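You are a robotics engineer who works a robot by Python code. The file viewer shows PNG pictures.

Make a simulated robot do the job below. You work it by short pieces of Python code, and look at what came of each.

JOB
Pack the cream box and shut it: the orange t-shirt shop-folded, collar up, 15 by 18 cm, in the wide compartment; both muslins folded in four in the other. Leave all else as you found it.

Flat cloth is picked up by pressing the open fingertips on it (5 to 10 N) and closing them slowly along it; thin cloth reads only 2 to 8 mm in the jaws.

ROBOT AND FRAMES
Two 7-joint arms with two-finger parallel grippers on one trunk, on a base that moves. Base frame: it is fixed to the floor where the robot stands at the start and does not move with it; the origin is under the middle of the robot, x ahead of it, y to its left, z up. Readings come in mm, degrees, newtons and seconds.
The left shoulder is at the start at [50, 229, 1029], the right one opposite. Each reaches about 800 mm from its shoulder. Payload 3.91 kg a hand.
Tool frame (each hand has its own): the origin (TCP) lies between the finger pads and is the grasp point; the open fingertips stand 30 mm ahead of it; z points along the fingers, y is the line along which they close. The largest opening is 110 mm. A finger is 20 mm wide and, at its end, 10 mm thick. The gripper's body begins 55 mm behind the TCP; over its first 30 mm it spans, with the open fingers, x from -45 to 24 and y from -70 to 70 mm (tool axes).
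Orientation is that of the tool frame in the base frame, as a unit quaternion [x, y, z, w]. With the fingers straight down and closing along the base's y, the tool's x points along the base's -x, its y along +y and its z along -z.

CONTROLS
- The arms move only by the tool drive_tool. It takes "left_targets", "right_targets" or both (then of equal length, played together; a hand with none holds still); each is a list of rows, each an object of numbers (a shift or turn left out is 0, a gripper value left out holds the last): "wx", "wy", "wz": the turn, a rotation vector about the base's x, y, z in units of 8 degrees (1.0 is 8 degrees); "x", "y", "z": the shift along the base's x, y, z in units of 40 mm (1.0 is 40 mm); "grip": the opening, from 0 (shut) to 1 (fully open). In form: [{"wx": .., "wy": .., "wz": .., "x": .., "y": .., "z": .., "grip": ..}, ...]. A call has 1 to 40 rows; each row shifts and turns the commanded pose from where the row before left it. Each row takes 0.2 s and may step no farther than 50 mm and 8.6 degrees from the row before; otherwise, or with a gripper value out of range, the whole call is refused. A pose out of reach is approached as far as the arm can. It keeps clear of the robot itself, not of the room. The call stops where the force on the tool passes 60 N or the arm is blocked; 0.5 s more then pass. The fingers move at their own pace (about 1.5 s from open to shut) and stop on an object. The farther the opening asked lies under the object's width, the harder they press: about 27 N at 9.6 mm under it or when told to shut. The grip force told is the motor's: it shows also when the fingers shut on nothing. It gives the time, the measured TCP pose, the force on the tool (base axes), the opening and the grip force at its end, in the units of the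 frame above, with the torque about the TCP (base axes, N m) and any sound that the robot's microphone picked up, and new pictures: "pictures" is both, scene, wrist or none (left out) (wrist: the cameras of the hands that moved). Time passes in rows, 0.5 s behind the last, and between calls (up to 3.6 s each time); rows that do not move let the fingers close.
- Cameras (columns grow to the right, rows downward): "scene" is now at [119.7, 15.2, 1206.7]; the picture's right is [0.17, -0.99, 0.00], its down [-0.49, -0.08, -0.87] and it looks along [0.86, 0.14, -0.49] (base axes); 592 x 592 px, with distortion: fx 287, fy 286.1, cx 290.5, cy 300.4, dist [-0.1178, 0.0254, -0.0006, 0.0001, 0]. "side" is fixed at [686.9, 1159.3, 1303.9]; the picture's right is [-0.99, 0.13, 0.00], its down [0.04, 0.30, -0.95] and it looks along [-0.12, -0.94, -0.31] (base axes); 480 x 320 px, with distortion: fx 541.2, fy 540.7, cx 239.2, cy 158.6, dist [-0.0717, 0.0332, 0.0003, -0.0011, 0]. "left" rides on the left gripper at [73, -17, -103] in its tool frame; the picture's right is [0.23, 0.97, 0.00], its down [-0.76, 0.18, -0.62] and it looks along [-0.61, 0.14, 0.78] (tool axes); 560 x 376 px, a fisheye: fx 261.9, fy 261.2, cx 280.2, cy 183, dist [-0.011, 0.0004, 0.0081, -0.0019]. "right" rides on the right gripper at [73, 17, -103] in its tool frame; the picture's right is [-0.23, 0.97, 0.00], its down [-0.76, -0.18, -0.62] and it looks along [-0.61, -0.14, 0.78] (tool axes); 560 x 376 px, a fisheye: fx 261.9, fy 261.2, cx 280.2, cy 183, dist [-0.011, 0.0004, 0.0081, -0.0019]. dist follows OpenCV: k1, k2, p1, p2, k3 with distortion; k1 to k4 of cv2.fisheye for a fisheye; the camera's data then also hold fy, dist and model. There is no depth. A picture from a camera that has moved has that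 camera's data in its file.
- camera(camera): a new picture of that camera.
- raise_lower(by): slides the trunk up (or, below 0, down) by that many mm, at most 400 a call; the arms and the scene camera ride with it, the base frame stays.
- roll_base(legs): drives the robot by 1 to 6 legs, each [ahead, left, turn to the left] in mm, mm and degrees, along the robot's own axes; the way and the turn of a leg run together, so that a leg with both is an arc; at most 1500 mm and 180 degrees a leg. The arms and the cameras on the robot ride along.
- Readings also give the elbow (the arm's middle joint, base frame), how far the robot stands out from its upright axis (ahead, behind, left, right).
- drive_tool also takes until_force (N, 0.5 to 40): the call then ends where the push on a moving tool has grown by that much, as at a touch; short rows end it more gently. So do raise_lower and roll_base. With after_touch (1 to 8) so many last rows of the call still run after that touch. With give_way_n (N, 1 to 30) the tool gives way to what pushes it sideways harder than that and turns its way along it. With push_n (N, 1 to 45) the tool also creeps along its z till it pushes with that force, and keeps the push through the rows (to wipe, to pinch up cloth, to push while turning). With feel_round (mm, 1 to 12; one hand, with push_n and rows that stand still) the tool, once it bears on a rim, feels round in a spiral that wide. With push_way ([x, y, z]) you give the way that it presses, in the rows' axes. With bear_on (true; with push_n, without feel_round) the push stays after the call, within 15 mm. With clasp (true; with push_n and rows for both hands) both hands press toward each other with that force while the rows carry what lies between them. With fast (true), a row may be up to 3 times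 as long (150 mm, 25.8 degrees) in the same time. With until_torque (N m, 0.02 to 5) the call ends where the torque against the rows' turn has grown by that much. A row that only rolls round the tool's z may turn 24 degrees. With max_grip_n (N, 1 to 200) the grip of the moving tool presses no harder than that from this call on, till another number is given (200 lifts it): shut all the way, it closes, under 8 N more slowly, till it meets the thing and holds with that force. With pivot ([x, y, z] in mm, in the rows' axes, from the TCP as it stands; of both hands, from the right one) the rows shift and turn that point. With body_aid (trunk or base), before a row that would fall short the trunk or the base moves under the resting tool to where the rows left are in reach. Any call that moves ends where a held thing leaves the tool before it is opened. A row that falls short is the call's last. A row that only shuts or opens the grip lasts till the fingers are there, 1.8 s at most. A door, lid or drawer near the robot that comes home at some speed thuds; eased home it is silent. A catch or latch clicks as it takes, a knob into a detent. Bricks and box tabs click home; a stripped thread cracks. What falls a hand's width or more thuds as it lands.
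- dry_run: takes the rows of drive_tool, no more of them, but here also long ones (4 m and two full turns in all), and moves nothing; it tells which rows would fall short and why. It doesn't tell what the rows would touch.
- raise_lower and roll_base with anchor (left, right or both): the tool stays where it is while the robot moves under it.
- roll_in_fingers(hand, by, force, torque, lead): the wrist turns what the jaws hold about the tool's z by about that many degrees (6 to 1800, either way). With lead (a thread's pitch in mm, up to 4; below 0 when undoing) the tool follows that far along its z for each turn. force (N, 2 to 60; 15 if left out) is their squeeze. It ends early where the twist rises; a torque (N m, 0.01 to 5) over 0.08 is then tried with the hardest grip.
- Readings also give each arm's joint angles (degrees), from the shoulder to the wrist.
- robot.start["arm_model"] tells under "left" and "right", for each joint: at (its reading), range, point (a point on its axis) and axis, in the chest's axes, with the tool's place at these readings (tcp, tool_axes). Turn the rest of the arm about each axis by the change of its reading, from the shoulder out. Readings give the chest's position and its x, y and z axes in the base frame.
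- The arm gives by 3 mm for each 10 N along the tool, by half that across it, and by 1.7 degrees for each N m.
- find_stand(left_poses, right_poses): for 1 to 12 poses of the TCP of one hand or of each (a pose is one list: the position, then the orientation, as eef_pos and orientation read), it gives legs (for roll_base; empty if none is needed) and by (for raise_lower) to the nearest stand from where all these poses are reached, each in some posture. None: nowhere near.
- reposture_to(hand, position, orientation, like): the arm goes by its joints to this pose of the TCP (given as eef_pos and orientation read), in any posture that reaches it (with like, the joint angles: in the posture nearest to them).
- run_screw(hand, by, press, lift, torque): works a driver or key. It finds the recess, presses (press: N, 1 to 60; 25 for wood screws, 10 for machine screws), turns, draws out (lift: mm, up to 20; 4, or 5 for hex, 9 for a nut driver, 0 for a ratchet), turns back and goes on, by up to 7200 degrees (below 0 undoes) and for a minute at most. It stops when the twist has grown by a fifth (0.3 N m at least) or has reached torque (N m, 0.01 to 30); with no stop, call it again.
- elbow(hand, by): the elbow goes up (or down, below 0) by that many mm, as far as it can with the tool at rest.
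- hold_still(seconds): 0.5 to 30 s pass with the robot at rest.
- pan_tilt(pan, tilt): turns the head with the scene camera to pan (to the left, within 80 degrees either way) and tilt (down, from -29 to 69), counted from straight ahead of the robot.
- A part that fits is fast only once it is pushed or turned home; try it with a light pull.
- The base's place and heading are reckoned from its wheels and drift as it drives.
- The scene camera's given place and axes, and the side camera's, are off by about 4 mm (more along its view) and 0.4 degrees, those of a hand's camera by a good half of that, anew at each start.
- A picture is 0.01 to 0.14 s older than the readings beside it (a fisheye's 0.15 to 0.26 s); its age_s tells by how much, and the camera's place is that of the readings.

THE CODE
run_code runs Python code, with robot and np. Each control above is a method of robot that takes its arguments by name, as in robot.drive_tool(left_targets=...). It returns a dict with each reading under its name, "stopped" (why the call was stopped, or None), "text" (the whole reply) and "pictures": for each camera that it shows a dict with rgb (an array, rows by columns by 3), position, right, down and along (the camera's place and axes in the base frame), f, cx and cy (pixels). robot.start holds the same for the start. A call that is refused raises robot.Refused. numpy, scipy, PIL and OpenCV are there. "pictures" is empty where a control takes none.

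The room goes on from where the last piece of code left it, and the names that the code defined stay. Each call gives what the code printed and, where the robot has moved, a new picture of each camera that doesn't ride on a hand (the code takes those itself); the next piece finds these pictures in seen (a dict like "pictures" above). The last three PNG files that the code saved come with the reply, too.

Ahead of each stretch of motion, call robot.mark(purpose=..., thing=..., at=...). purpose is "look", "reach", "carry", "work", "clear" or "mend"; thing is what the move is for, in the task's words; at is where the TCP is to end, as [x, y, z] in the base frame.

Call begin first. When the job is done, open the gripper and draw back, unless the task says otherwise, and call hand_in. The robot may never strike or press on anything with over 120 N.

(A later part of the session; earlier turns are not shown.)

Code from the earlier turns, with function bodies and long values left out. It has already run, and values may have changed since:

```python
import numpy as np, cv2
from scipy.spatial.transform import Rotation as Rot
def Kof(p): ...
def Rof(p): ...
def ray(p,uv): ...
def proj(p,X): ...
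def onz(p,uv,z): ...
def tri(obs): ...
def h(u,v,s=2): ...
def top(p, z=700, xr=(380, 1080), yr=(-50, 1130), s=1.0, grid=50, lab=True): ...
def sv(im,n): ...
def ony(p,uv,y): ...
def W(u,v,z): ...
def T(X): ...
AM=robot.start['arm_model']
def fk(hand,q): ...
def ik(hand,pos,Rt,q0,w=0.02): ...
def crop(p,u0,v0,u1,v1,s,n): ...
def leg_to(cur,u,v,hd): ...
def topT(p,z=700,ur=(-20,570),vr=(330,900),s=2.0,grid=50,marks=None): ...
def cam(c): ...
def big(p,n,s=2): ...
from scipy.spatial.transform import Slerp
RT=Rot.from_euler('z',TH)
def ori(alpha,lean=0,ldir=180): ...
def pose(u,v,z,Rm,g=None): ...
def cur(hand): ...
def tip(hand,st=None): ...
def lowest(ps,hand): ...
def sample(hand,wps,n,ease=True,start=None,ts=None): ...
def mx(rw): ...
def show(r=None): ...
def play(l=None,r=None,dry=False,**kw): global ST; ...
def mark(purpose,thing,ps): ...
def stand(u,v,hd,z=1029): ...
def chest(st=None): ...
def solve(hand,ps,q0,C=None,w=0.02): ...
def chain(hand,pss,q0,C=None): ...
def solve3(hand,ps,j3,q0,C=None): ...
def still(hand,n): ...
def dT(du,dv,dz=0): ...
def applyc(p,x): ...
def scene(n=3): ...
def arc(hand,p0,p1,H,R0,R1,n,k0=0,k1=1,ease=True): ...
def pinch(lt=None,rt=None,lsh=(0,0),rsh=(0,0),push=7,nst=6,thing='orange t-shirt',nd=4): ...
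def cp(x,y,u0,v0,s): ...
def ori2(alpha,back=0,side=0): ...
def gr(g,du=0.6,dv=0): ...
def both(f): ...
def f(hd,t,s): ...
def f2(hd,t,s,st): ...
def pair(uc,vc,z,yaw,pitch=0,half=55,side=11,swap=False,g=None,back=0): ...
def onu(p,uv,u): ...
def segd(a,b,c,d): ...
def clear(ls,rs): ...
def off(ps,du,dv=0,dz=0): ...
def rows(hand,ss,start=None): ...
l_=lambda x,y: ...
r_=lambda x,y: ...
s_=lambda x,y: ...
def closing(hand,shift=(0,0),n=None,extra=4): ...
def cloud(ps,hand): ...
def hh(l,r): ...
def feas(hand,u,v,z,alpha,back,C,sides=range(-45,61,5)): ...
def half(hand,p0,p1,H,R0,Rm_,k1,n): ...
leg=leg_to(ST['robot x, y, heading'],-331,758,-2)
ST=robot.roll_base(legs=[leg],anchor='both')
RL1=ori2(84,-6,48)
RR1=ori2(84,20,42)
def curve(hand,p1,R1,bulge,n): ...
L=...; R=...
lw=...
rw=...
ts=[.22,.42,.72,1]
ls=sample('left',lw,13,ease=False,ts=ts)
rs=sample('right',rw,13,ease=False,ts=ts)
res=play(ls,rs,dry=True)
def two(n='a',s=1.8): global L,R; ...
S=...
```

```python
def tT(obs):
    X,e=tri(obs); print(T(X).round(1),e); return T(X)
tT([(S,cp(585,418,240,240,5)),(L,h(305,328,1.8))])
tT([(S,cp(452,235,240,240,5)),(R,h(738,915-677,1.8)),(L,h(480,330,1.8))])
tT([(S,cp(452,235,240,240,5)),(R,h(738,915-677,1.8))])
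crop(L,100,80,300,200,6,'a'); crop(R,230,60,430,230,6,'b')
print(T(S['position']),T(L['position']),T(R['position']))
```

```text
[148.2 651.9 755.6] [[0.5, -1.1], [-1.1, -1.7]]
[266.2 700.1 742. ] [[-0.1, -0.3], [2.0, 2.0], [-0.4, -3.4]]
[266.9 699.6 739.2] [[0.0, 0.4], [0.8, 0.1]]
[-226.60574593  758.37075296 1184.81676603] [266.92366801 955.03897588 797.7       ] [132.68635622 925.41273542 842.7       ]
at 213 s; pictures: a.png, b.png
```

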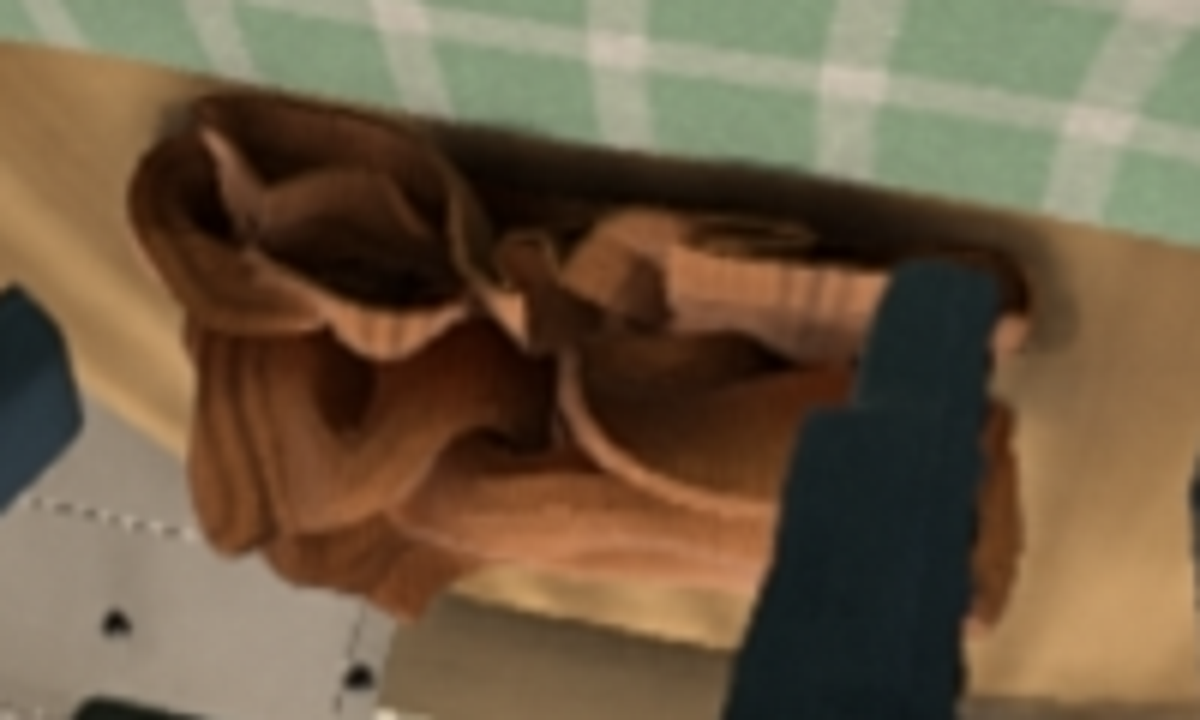

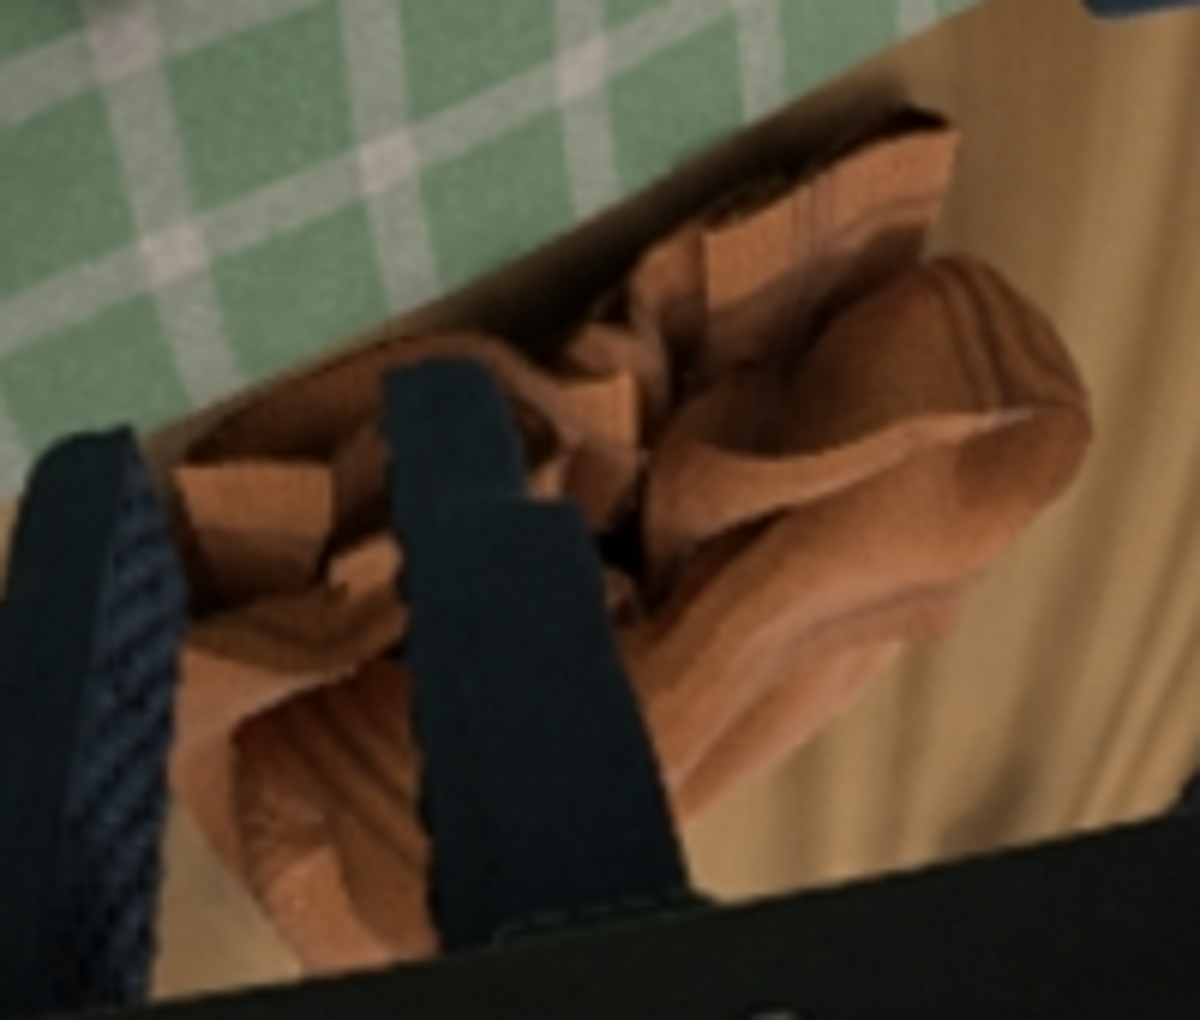

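```python
RP=ori2(83,0,-20)
rw=[pose(150,775,790,ori2(84,14,15),45),pose(178,680,800,ori2(83,5,-8),80),pose(191,628,745,RP,90)]
rs=sample('right',rw,13)
lw=[pose(262,835,755,ori2(84,-4,40),22),pose(215,885,775,ori2(86,4,38),30),pose(150,900,775,ori2(88,12,36),40)]
ls=sample('left',lw,13,ts=[.35,.7,1])
print([round(hh(off(a,-7),b)) for a,b in zip(ls,rs)])
clear(ls[3::3],rs[3::3])
res=play(ls,rs,dry=True)
if 'every row' in res['text']:
    mark('mend','orange t-shirt',rs[-1])
    play(ls,rs)
    two()
    S=scene(3); crop(S,240,240,440,400,5,'b')
```

```text
[12, 13, 30, 36, 34, 52, 98, 145, 176, 200, 217, 227, 235]
[ 72.  27. -75.  54. 112. -72. -74.] 0 [  95.   -4. -103.   78.  -99.   91.   -3.] 0 fore-L/hand-R 205.0 hand-L/fore-R 236.0 fore/fore 208.0 up 277.0 454.0
[ 71.  40. -75.  73. 109. -68. -69.] 0 [ 92.  18. -96.  88. -94.  81. -16.] 0 fore-L/hand-R 314.0 hand-L/fore-R 302.0 fore/fore 329.0 up 458.0 458.0
[ 68.  55. -75.  96. 103. -59. -61.] 0 [ 86.  31. -90.  85. -86.  74. -32.] 0 fore-L/hand-R 412.0 hand-L/fore-R 388.0 fore/fore 437.0 up 458.0 458.0
[ 67.  61. -76. 107.  97. -54. -55.] 0 [ 80.  34. -89.  81. -83.  70. -41.] 0 fore-L/hand-R 456.0 hand-L/fore-R 422.0 fore/fore 483.0 up 458.0 458.0
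{'left_targets': (np.float64(28.8), np.float64(2.5)), 'right_targets': (np.float64(31.4), np.float64(6.5))} lowest body [772, 797]
every row is in reach
{'left_targets': (np.float64(28.8), np.float64(2.5)), 'right_targets': (np.float64(31.4), np.float64(6.5))} lowest body [772, 797]
t 216.4 stopped None []
left tip [149.5 899.5 775.2] F [0.8, -0.4, 0.7] w 40.3 gf 0.0 q [66.9, 61.5, -76.1, 107.4, 97.4, -53.9, -55.0] elb [-104. 1237.  969.]
right tip [191.6 627.3 743.9] F [0.2, -0.2, 0.4] w 90.9 gf 0.0 q [80.2, 34.1, -89.3, 81.5, -82.7, 70.0, -40.8] elb [-34. 354. 984.]
chest z 1029.4
wall s 1.0
at 216 s; pictures: scene, side, a.png, b.png
```

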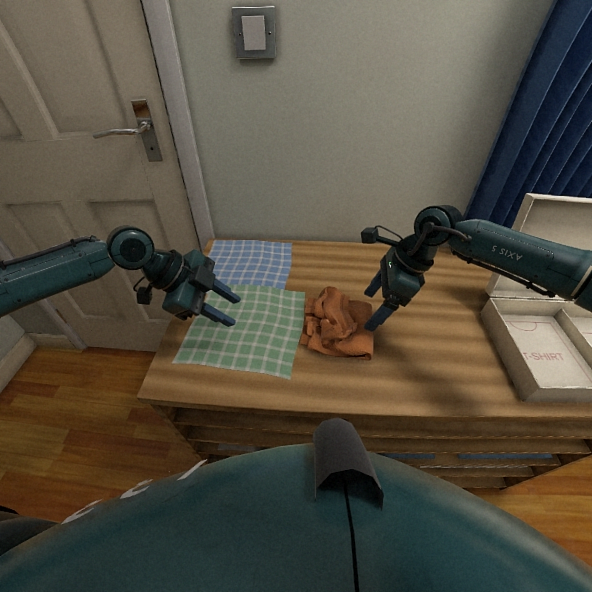

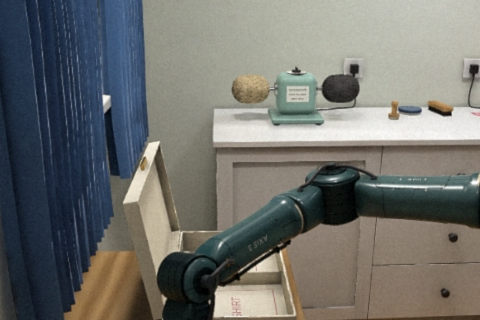

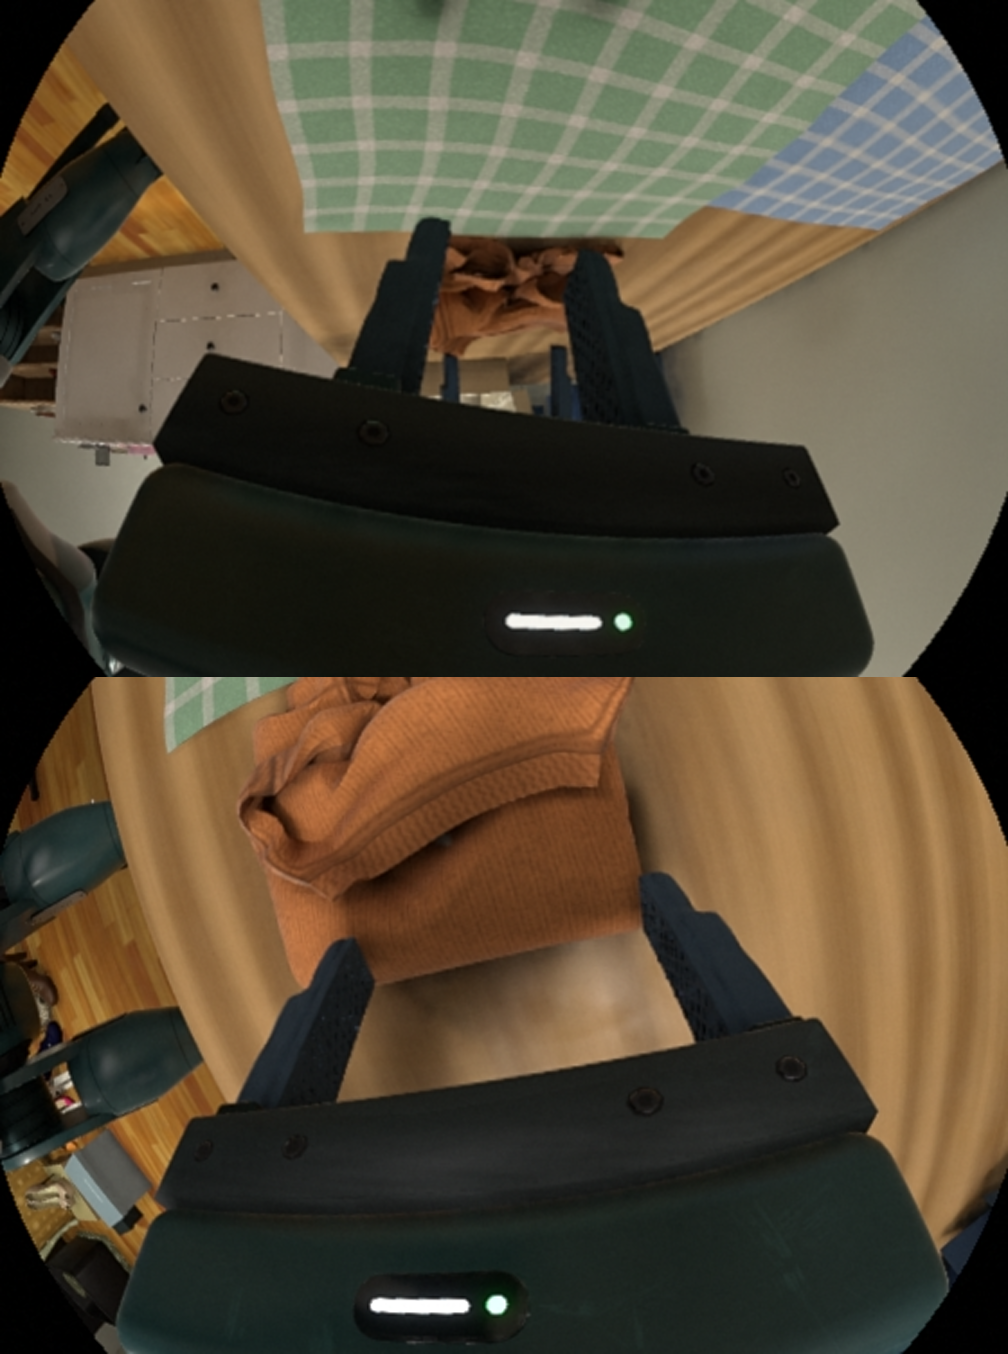

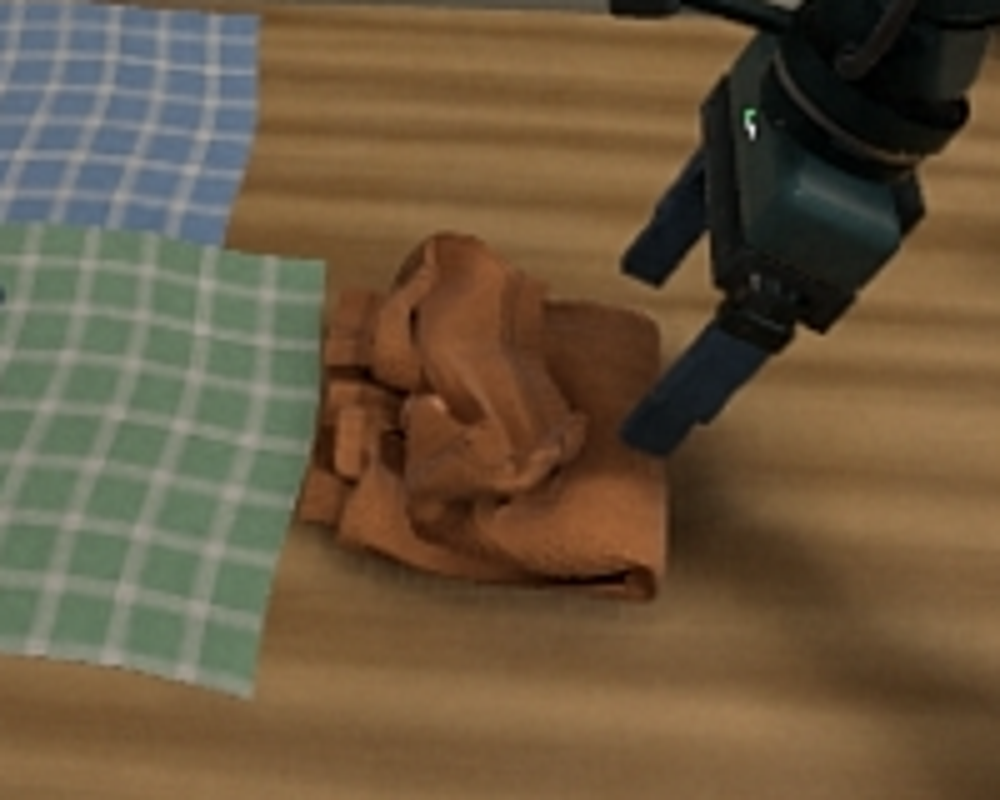

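```python
def rp(x,y,s=1.8): return h(x,y-376*s,s)
def sp(x,y): return cp(x,y,240,240,5)
tT([(S,sp(584,418)),(R,rp(333,899))])
tT([(S,sp(545,282)),(R,rp(599,787))])
tT([(S,sp(657,318)),(R,rp(641,928))])
tT([(S,sp(650,562)),(R,rp(305,992))])
print(T(onz(R,np.array([rp(641,928)]),712)[0]),T(onz(R,np.array([rp(305,992)]),715)[0]))
```

```text
[145.3 655.7 755.5] [[-1.1, -0.2], [0.5, 3.7]]
[235.1 661.2 743. ] [[-0.6, -0.2], [-0.0, 2.4]]
[236.9 608.1 720.5] [[-1.2, 0.0], [0.7, 3.8]]
[ 99.3 628.3 724.1] [[-0.6, -0.0], [0.3, 1.3]]
[238.1570269 608.8634414 712.       ] [ 93.17815244 628.24609609 715.        ]
at 216 s; pictures: none, as the robot has not moved
```

```python
rw=[pose(188,636,732,RP),pose(190,662,735,RP),pose(194,695,748,RP),pose(200,738,746,ori2(83,0,-15))]
rs=sample('right',rw,13)
mark('mend','orange t-shirt',rs[-1])
play(None,rs)
two()
S=scene(3); crop(S,240,240,440,400,5,'b')
```

```text
{'right_targets': (np.float64(15.5), np.float64(1.4))} lowest body [794]
t 219.4 stopped None []
left tip [149.7 899.4 775.2] F [0.8, -0.4, 0.6] w 40.3 gf 0.1 q [66.9, 61.4, -76.1, 107.4, 97.4, -53.9, -55.1] elb [-104. 1237.  969.]
right tip [199.6 738.6 747. ] F [0.0, -0.2, 0.4] w 90.2 gf 0.0 q [82.5, 14.7, -91.4, 70.9, -86.2, 72.4, -31.0] elb [  8. 451. 989.]
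chest z 1029.4
wall s 7.4
at 220 s; pictures: scene, side, a.png, b.png
```

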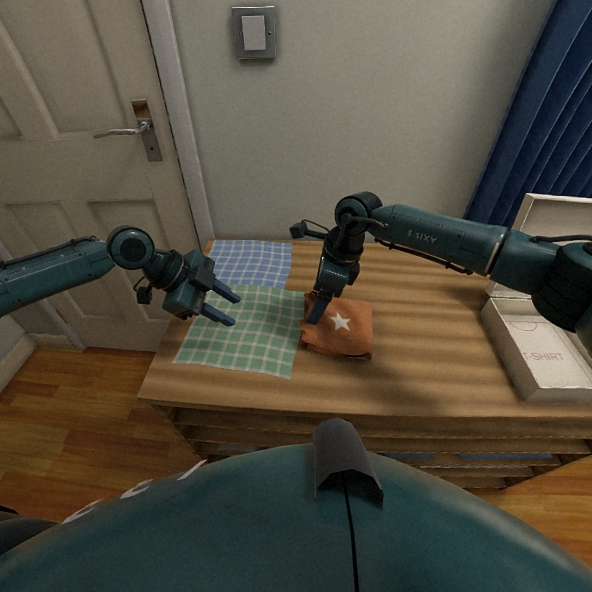

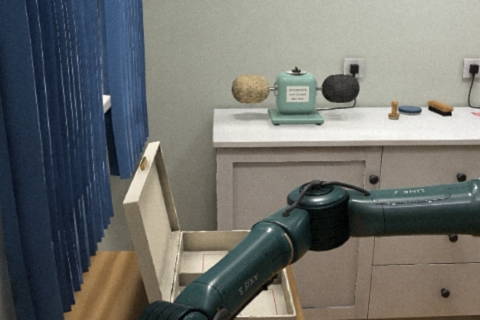

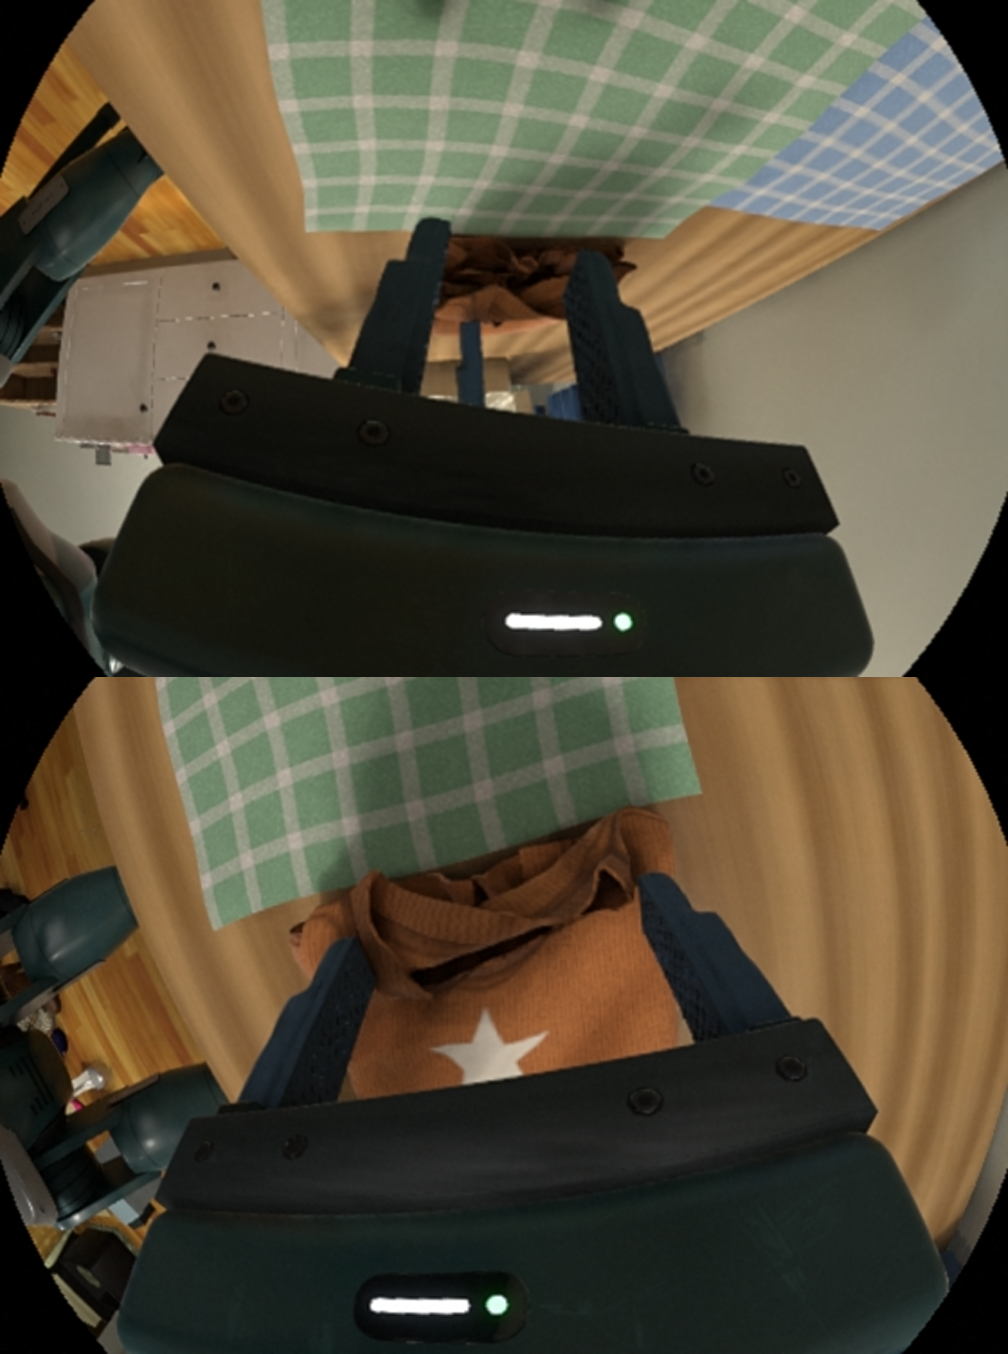

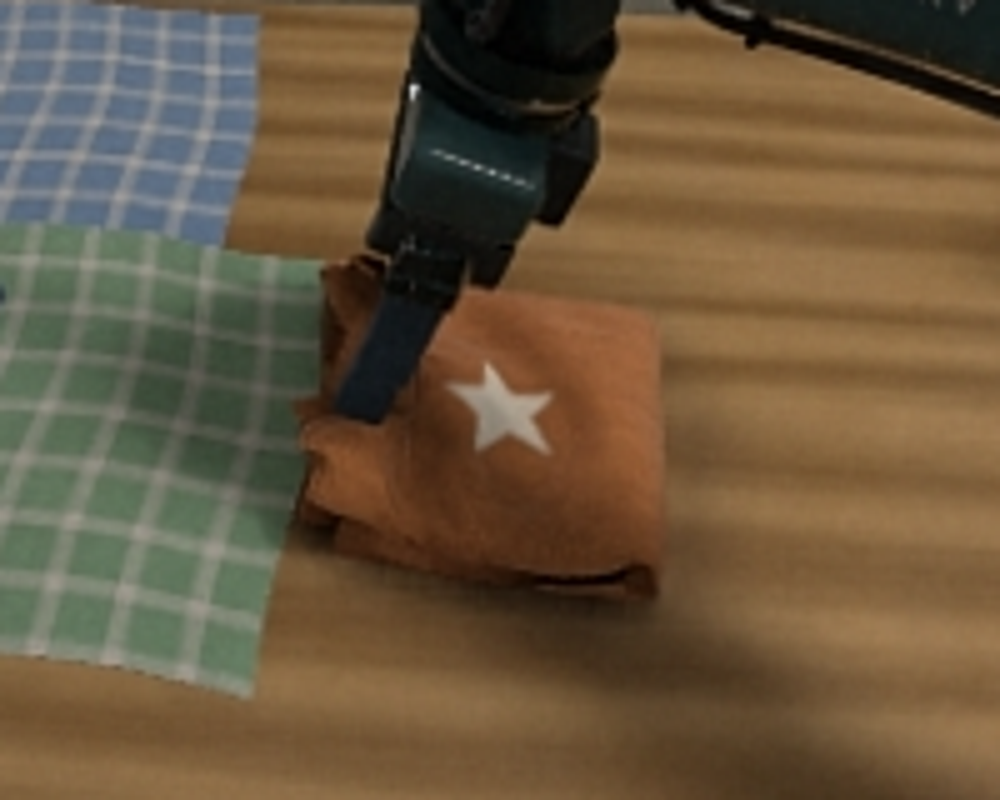

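```python
rw=[pose(204,765,738,ori2(83,0,-15)),pose(208,795,731,ori2(83,0,-15)),pose(210,812,745,ori2(83,0,-15)),pose(212,800,800,ori2(83,0,-15))]
rs=sample('right',rw,11)
print([round(hh(off(cur('left'),-7),b)) for b in rs])
res=play(None,rs,dry=True)
if 'every row' in res['text']:
    mark('mend','orange t-shirt',rs[-1])
    play(None,rs)
    two()
    S=scene(3); crop(S,240,240,440,400,5,'b')
    sv(topT(S,722,(40,340),(540,860),3,20),'c')
```

```text
[109, 102, 92, 78, 63, 47, 49, 56, 65, 73, 80]
{'right_targets': (np.float64(20.8), np.float64(0.2))} lowest body [799]
every row is in reach
{'right_targets': (np.float64(20.8), np.float64(0.2))} lowest body [799]
t 222.2 stopped None []
left tip [149.7 899.4 775.2] F [0.7, -0.4, 0.7] w 40.3 gf 0.1 q [66.9, 61.4, -76.1, 107.4, 97.5, -53.9, -55.1] elb [-104. 1237.  969.]
right tip [212.1 799.7 799.5] F [0.1, -0.2, 0.2] w 90.2 gf 0.1 q [87.3, 3.3, -88.8, 60.1, -84.1, 77.4, -29.9] elb [  20.  512. 1015.]
chest z 1029.4
wall s 5.6
at 222 s; pictures: scene, side, a.png, b.png, c.png
```

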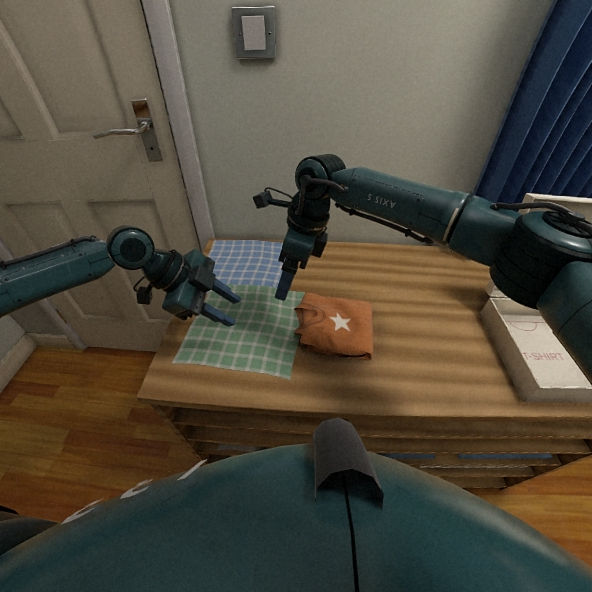

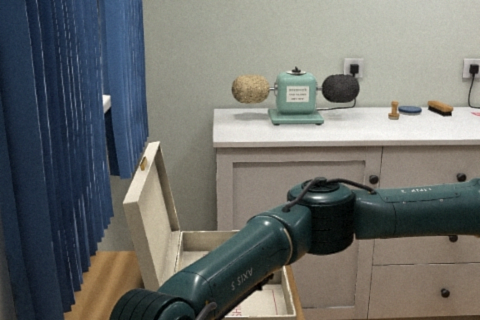

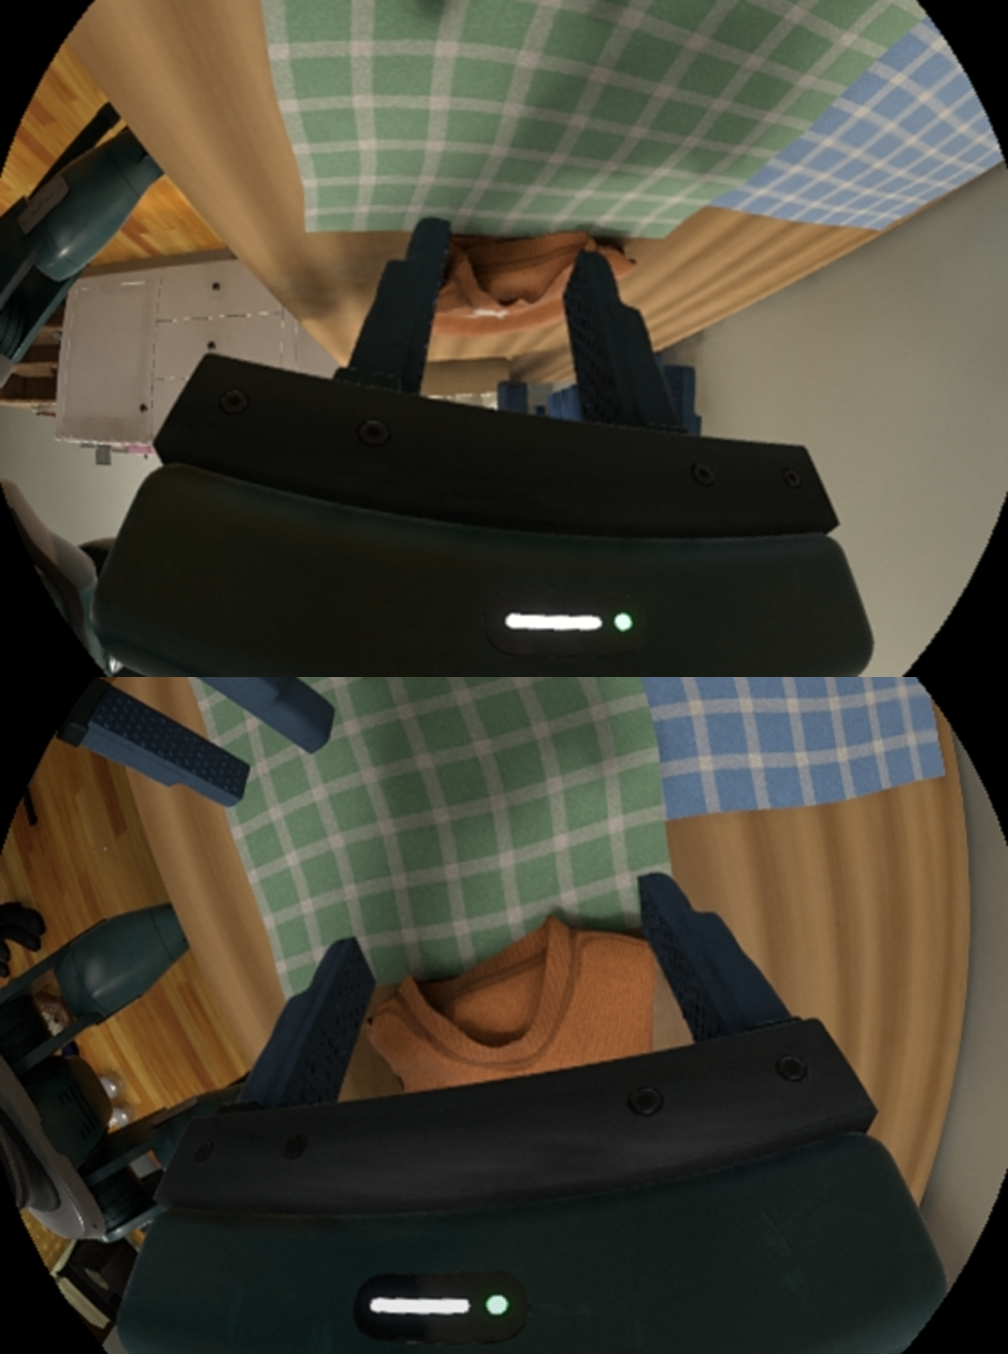

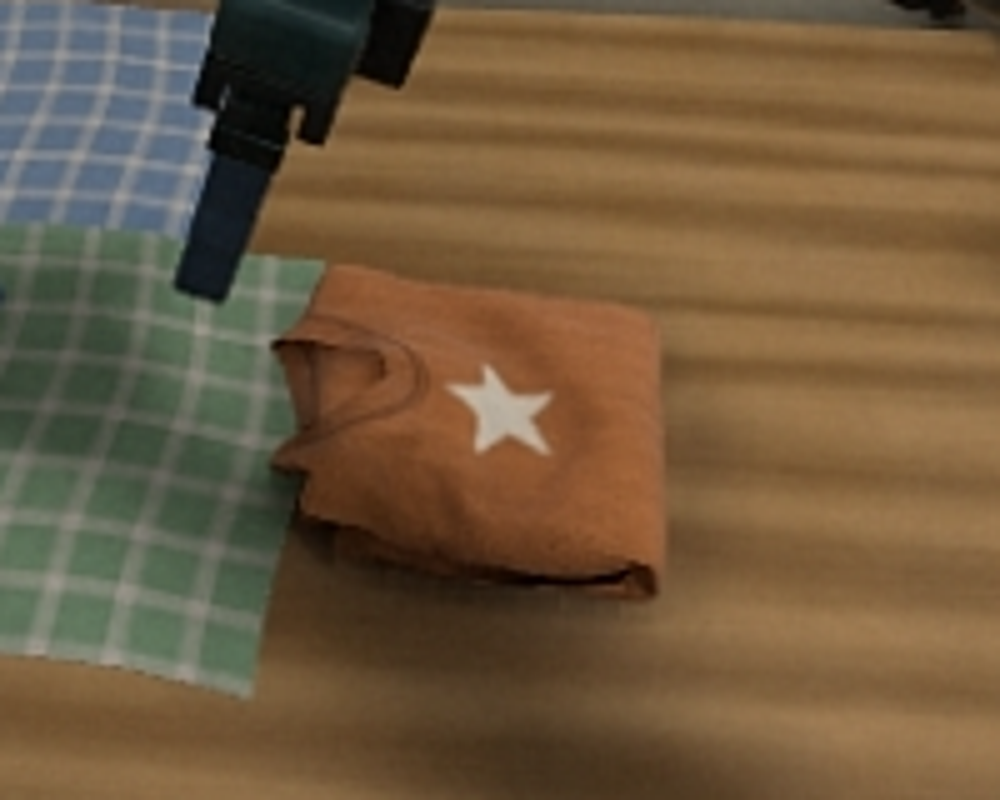

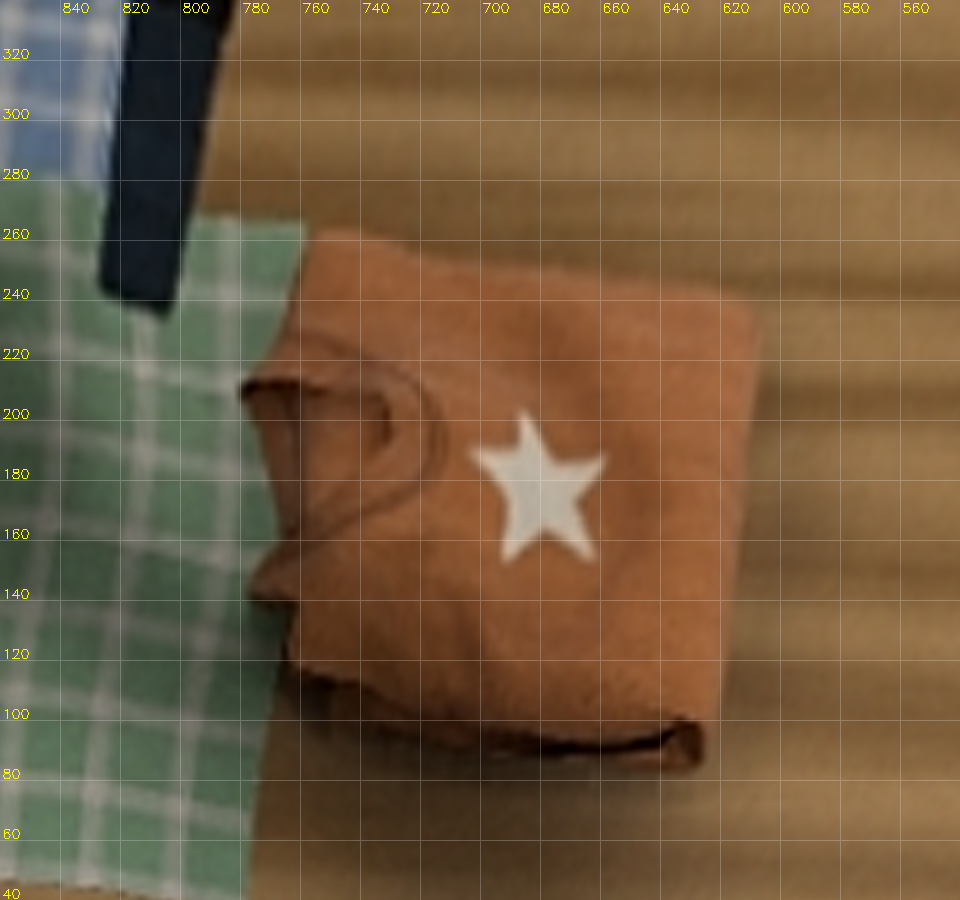

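```python
a=tT([(S,sp(274,345)),(R,rp(553,917))])
b=tT([(S,sp(273,462)),(R,rp(408,978))])
c=tT([(S,sp(329,266)),(R,rp(652,941))])
d=tT([(S,sp(303,508)),(R,rp(368,1020))])
f0=np.array([99,626]); f1=np.array([237,607]); n_=np.array([19,138.]); n_/=np.linalg.norm(n_)
print([(round((x[:2]-f0)@n_)) for x in (a,b,c,d)])
crop(R,190,110,390,250,6,'a'); crop(L,230,110,370,200,8,'b')
S=scene(8); crop(S,285,280,385,370,10,'c')
```

```text
[223.3 779.1 707.5] [[0.1, -0.0], [-0.2, -0.3]]
[142.8 775.4 722.7] [[0.2, -0.0], [-0.2, -0.3]]
[268.6 754.8 716.1] [[0.3, -0.2], [-0.5, -0.8]]
[114.2 762.2 730.4] [[0.1, -0.0], [-0.1, -0.2]]
[169, 154, 151, 137]
at 222 s; pictures: a.png, b.png, c.png
```

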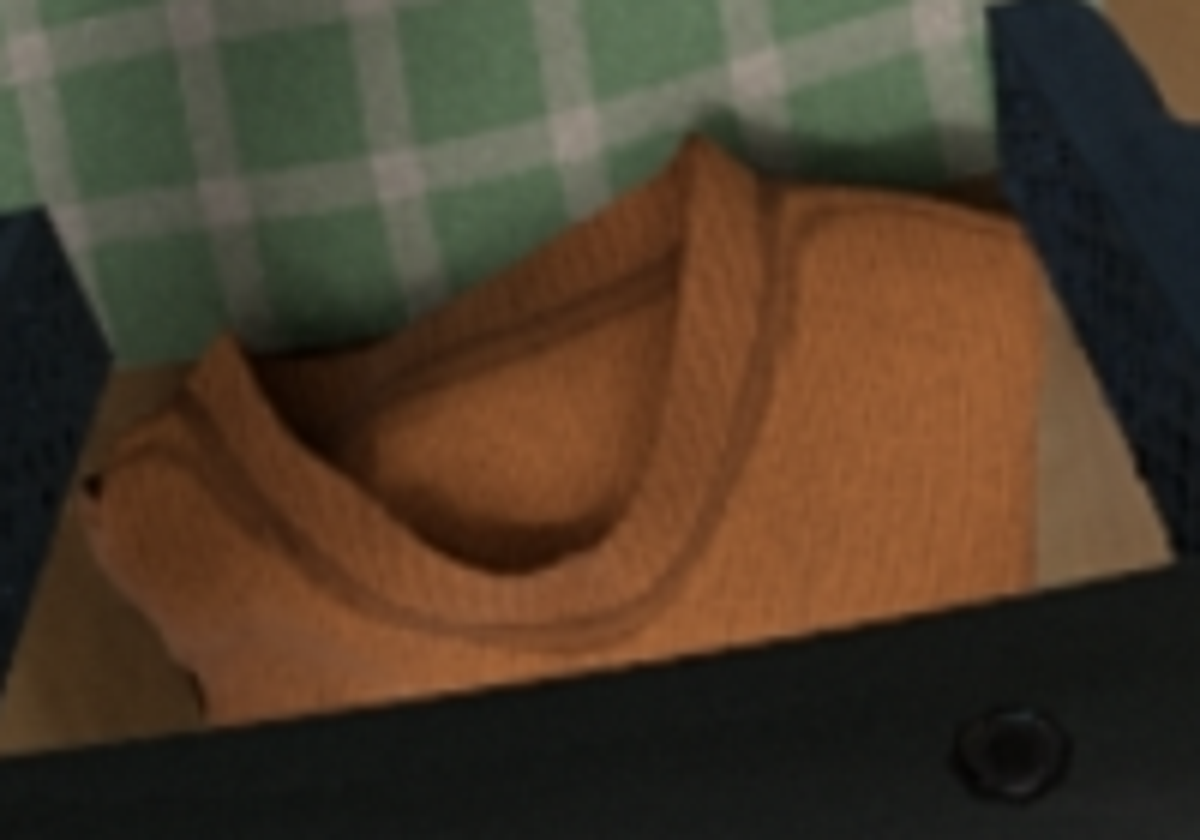

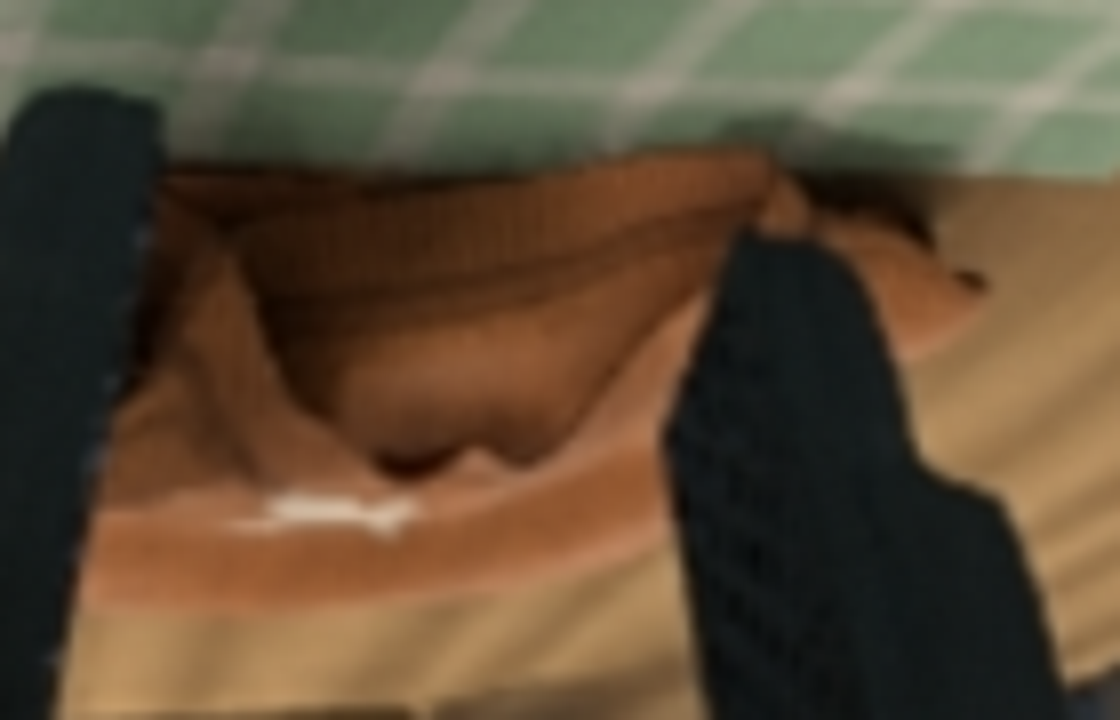

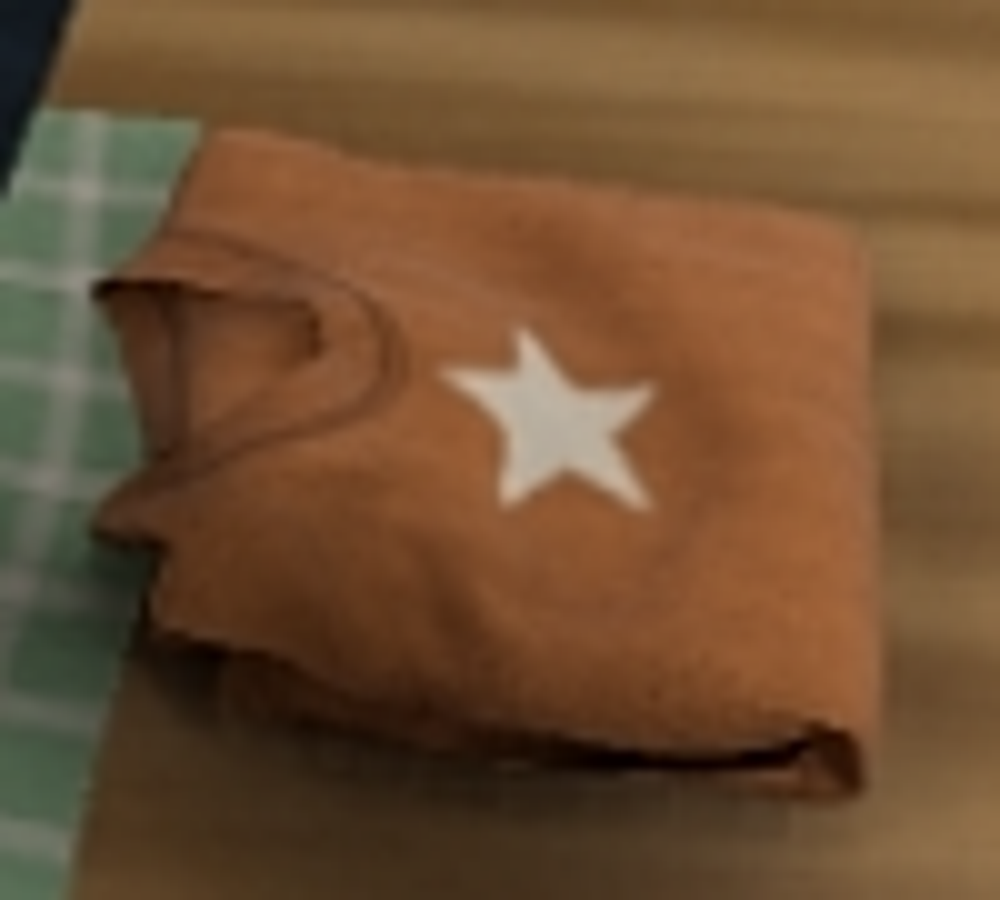

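```python
def Ry(yaw,back,side): return RT*Rot.from_euler('z',yaw,degrees=True)*RT.inv()*ori2(90,back,side)
def pr(uc,vc,z,yaw,half,out,lean,g=None,dzl=2.5):
    c=Rot.from_euler('z',yaw,degrees=True).apply([1,0,0])
    return (pose(uc-half*c[0],vc-half*c[1],z+dzl,Ry(yaw,out,-lean),g),pose(uc+half*c[0],vc+half*c[1],z,Ry(yaw,-out,-lean),g))
for lean in (20,25,30):
    l,r=pr(181,727,706,-9.5,80,9,lean)
    chain('left',[l],ST['left_joint angles']); chain('right',[r],ST['right_joint angles']); clear([l],[r])
seq=[pr(181,727,706,-9.5,62,9,26),pr(170,680,800,-15,62,9,24),pr(140,680,880,-40,62,9,20),pr(110,700,895,-70,62,9,15),pr(100,700,895,-90,62,9,10)]
print('turn'); chain('left',[s[0] for s in seq],ST['left_joint angles']); _,qr=chain('right',[s[1] for s in seq],ST['right_joint angles'])
for b in [(-330,400,0),(-330,330,0),(-330,420,-10)]:
    print(b); C=stand(*b)
    seq=[pr(100,250,890,-90,62,9,10),pr(149,250,708,-90,62,9,20)]
    chain('left',[s[0] for s in seq],[100,30,-90,100,100,-80,60],C); chain('right',[s[1] for s in seq],qr,C)
print(AM['left']['range'],AM['right']['range'])
```

```text
left [  81.    3. -101.   88.   70.  -96.   -8.] err 0.0 elb [ 36. 964. 978.] wrist [ 58. 671. 913.] d 466
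right [ 77.   4. -85.  36. -79.  76. -54.] err 0.0 elb [ 11. 507. 959.] wrist [279. 634. 910.] d 593
[  81.    3. -101.   88.   70.  -96.   -8.] 0 [ 77.   4. -85.  36. -79.  76. -54.] 0 fore-L/hand-R 223.0 hand-L/fore-R 132.0 fore/fore 132.0 up 406.0 177.0
left [  82.   -1. -103.   85.   70. -100.   -7.] err 0.0 elb [ 35. 944. 980.] wrist [ 56. 654. 905.] d 478
right [ 75.   8. -83.  40. -77.  73. -55.] err 0.0 elb [  8. 488. 951.] wrist [275. 617. 903.] d 587
[  82.   -1. -103.   85.   70. -100.   -7.] 0 [ 75.   8. -83.  40. -77.  73. -55.] 0 fore-L/hand-R 220.0 hand-L/fore-R 131.0 fore/fore 131.0 up 403.0 178.0
left [  82.   -4. -105.   80.   71. -103.   -7.] err 0.0 elb [ 32. 925. 980.] wrist [ 55. 637. 897.] d 492
right [ 73.  11. -81.  43. -76.  71. -56.] err 0.0 elb [  3. 473. 942.] wrist [271. 600. 894.] d 583
[  82.   -4. -105.   80.   71. -103.   -7.] 0 [ 73.  11. -81.  43. -76.  71. -56.] 0 fore-L/hand-R 218.0 hand-L/fore-R 128.0 fore/fore 128.0 up 398.0 177.0
turn
left [  82.   -2. -104.   79.   70.  -99.  -11.] err 0.0 elb [ 34. 935. 981.] wrist [ 73. 647. 904.] d 495
left [  90.   -6.  -96.   81.   76. -105.  -15.] err 0.0 elb [  34.  916. 1029.] wrist [  57.  618. 1001.] d 489
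left [  98.    7.  -87.  101.   80. -104.  -34.] err 0.0 elb [  38.  983. 1072.] wrist [  19.  683. 1087.] d 419
left [ 96.  22. -81. 113.  82. -96. -67.] err 0.0 elb [  27. 1067. 1063.] wrist [  24.  770. 1107.] d 370
left [ 93.  26. -78. 109.  88. -92. -94.] err 0.0 elb [  22. 1087. 1049.] wrist [  62.  796. 1112.] d 389
right [ 74.  12. -84.  50. -78.  71. -50.] err 0.0 elb [  3. 463. 947.] wrist [257. 617. 901.] d 570
right [ 82.  25. -82.  67. -77.  77. -37.] err 0.0 elb [ -9. 397. 994.] wrist [237. 569. 999.] d 531
right [ 91.  36. -82.  90. -81.  79.   2.] err 0.0 elb [ -38.  344. 1038.] wrist [ 164.  562. 1084.] d 460
right [ 96.  40. -84. 107. -87.  82.  47.] err 0.0 elb [ -51.  329. 1059.] wrist [  89.  591. 1105.] d 393
right [ 99.  40. -85. 113. -86.  85.  72.] err 0.0 elb [ -52.  329. 1069.] wrist [  62.  604. 1109.] d 370
(-330, 400, 0)
left [102.   6. -89.  93.  93. -82. -92.] err 0.0 elb [  23.  644. 1095.] wrist [  62.  346. 1106.] d 451
left [  86.    4. -106.   88.   65.  -65.  -86.] err 0.0 elb [  29.  629. 1001.] wrist [ 74. 344. 915.] d 468
right [ 98.  60. -84. 118. -85.  86.  59.] err 0.0 elb [-110.  -88. 1054.] wrist [  62.  154. 1104.] d 350
right [  76.   57.  -95.  112. -118.   60.   64.] err 0.0 elb [-101.  -79.  983.] wrist [ 74. 156. 912.] d 373
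(-330, 330, 0)
left [102.  19. -89. 103.  93. -82. -94.] err 0.0 elb [  13.  642. 1090.] wrist [  62.  346. 1106.] d 410
left [  84.   17. -104.   98.   61.  -65.  -88.] err 0.0 elb [ 20. 629. 994.] wrist [ 74. 344. 915.] d 429
right [ 98.  48. -85. 117. -86.  85.  70.] err 0.0 elb [ -61. -117. 1062.] wrist [  62.  154. 1104.] d 354
right [  78.   46.  -97.  111. -121.   63.   75.] err 0.0 elb [ -56. -108.  977.] wrist [ 74. 156. 912.] d 377
(-330, 420, -10)
left [103.  15. -91.  99.  92. -83. -85.] err 0.0 elb [  62.  646. 1097.] wrist [  62.  346. 1106.] d 427
left [  86.   13. -106.   94.   63.  -67.  -78.] err 0.0 elb [  69.  631. 1004.] wrist [ 74. 344. 915.] d 445
right [ 97.  48. -85. 108. -85.  85.  52.] err 0.0 elb [-139.  -65. 1057.] wrist [  62.  154. 1104.] d 391
right [  77.   45.  -94.  103. -113.   60.   55.] err 0.0 elb [-132.  -55.  974.] wrist [ 74. 156. 912.] d 412
[[-66.0, 170.0], [-23.0, 147.0], [-147.0, 147.0], [2.0, 144.0], [-164.0, 164.0], [-115.0, 115.0], [-172.0, 172.0]] [[-66.0, 170.0], [-23.0, 147.0], [-147.0, 147.0], [2.0, 144.0], [-164.0, 164.0], [-115.0, 115.0], [-172.0, 172.0]]
at 222 s; pictures: none, as the robot has not moved
```

```python
l,r=pr(181,718,762,-9.5,84,9,25,42,0)
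rs=sample('right',[pose(245,745,790,Ry(-9,-6,-22),60),r],11)
ls=sample('left',[pose(120,830,790,Ry(-5,10,10),42),l],11)
print([round(hh(a,b)) for a,b in zip(ls,rs)])
clear(ls[2::2],rs[2::2])
res=play(ls,rs,dry=True)
if 'every row' in res['text']:
    mark('reach','orange t-shirt',rs[-1])
    play(ls,rs)
    two()
    sv(np.vstack([topT(L,712,(40,200),(600,820),4,10),topT(R,708,(180,340),(600,820),4,10)]),'c')
```

```text
[73, 70, 69, 58, 37, 26, 35, 41, 45, 47, 48]
[ 74.  55. -79. 112.  85. -64. -37.] 0 [ 86.   6. -87.  59. -83.  77. -33.] 0 fore-L/hand-R 262.0 hand-L/fore-R 261.0 fore/fore 281.0 up 458.0 448.0
[ 81.  40. -84. 112.  78. -80. -21.] 0 [ 84.   9. -85.  56. -80.  77. -38.] 0 fore-L/hand-R 239.0 hand-L/fore-R 241.0 fore/fore 249.0 up 458.0 388.0
[ 86.  21. -91. 105.  75. -94. -10.] 0 [ 82.  10. -84.  51. -78.  77. -44.] 0 fore-L/hand-R 225.0 hand-L/fore-R 207.0 fore/fore 208.0 up 452.0 291.0
[  87.    6.  -96.   94.   74. -102.   -7.] 0 [ 81.  11. -83.  47. -77.  78. -49.] 0 fore-L/hand-R 225.0 hand-L/fore-R 162.0 fore/fore 162.0 up 412.0 215.0
[  86.   -1.  -99.   87.   74. -105.   -7.] 0 [ 80.  11. -82.  44. -76.  78. -51.] 0 fore-L/hand-R 228.0 hand-L/fore-R 137.0 fore/fore 137.0 up 397.0 179.0
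{'left_targets': (np.float64(29.5), np.float64(8.7)), 'right_targets': (np.float64(17.1), np.float64(2.2))} lowest body [808, 808]
every row is in reach
{'left_targets': (np.float64(29.5), np.float64(8.7)), 'right_targets': (np.float64(17.1), np.float64(2.2))} lowest body [808, 808]
Traceback (most recent call last):
  File "code88", line 9, in <module>
    play(ls,rs)
    ~~~~^^^^^^^
  File "code9", line 62, in play
    t0=time.time(); ST=robot.drive_tool(**a,**kw)
                       ~~~~~~~~~~~~~~~~^^^^^^^^^^
Refused: row 6 steps farther than a row can; nothing moved
at 222 s; pictures: scene, side
```

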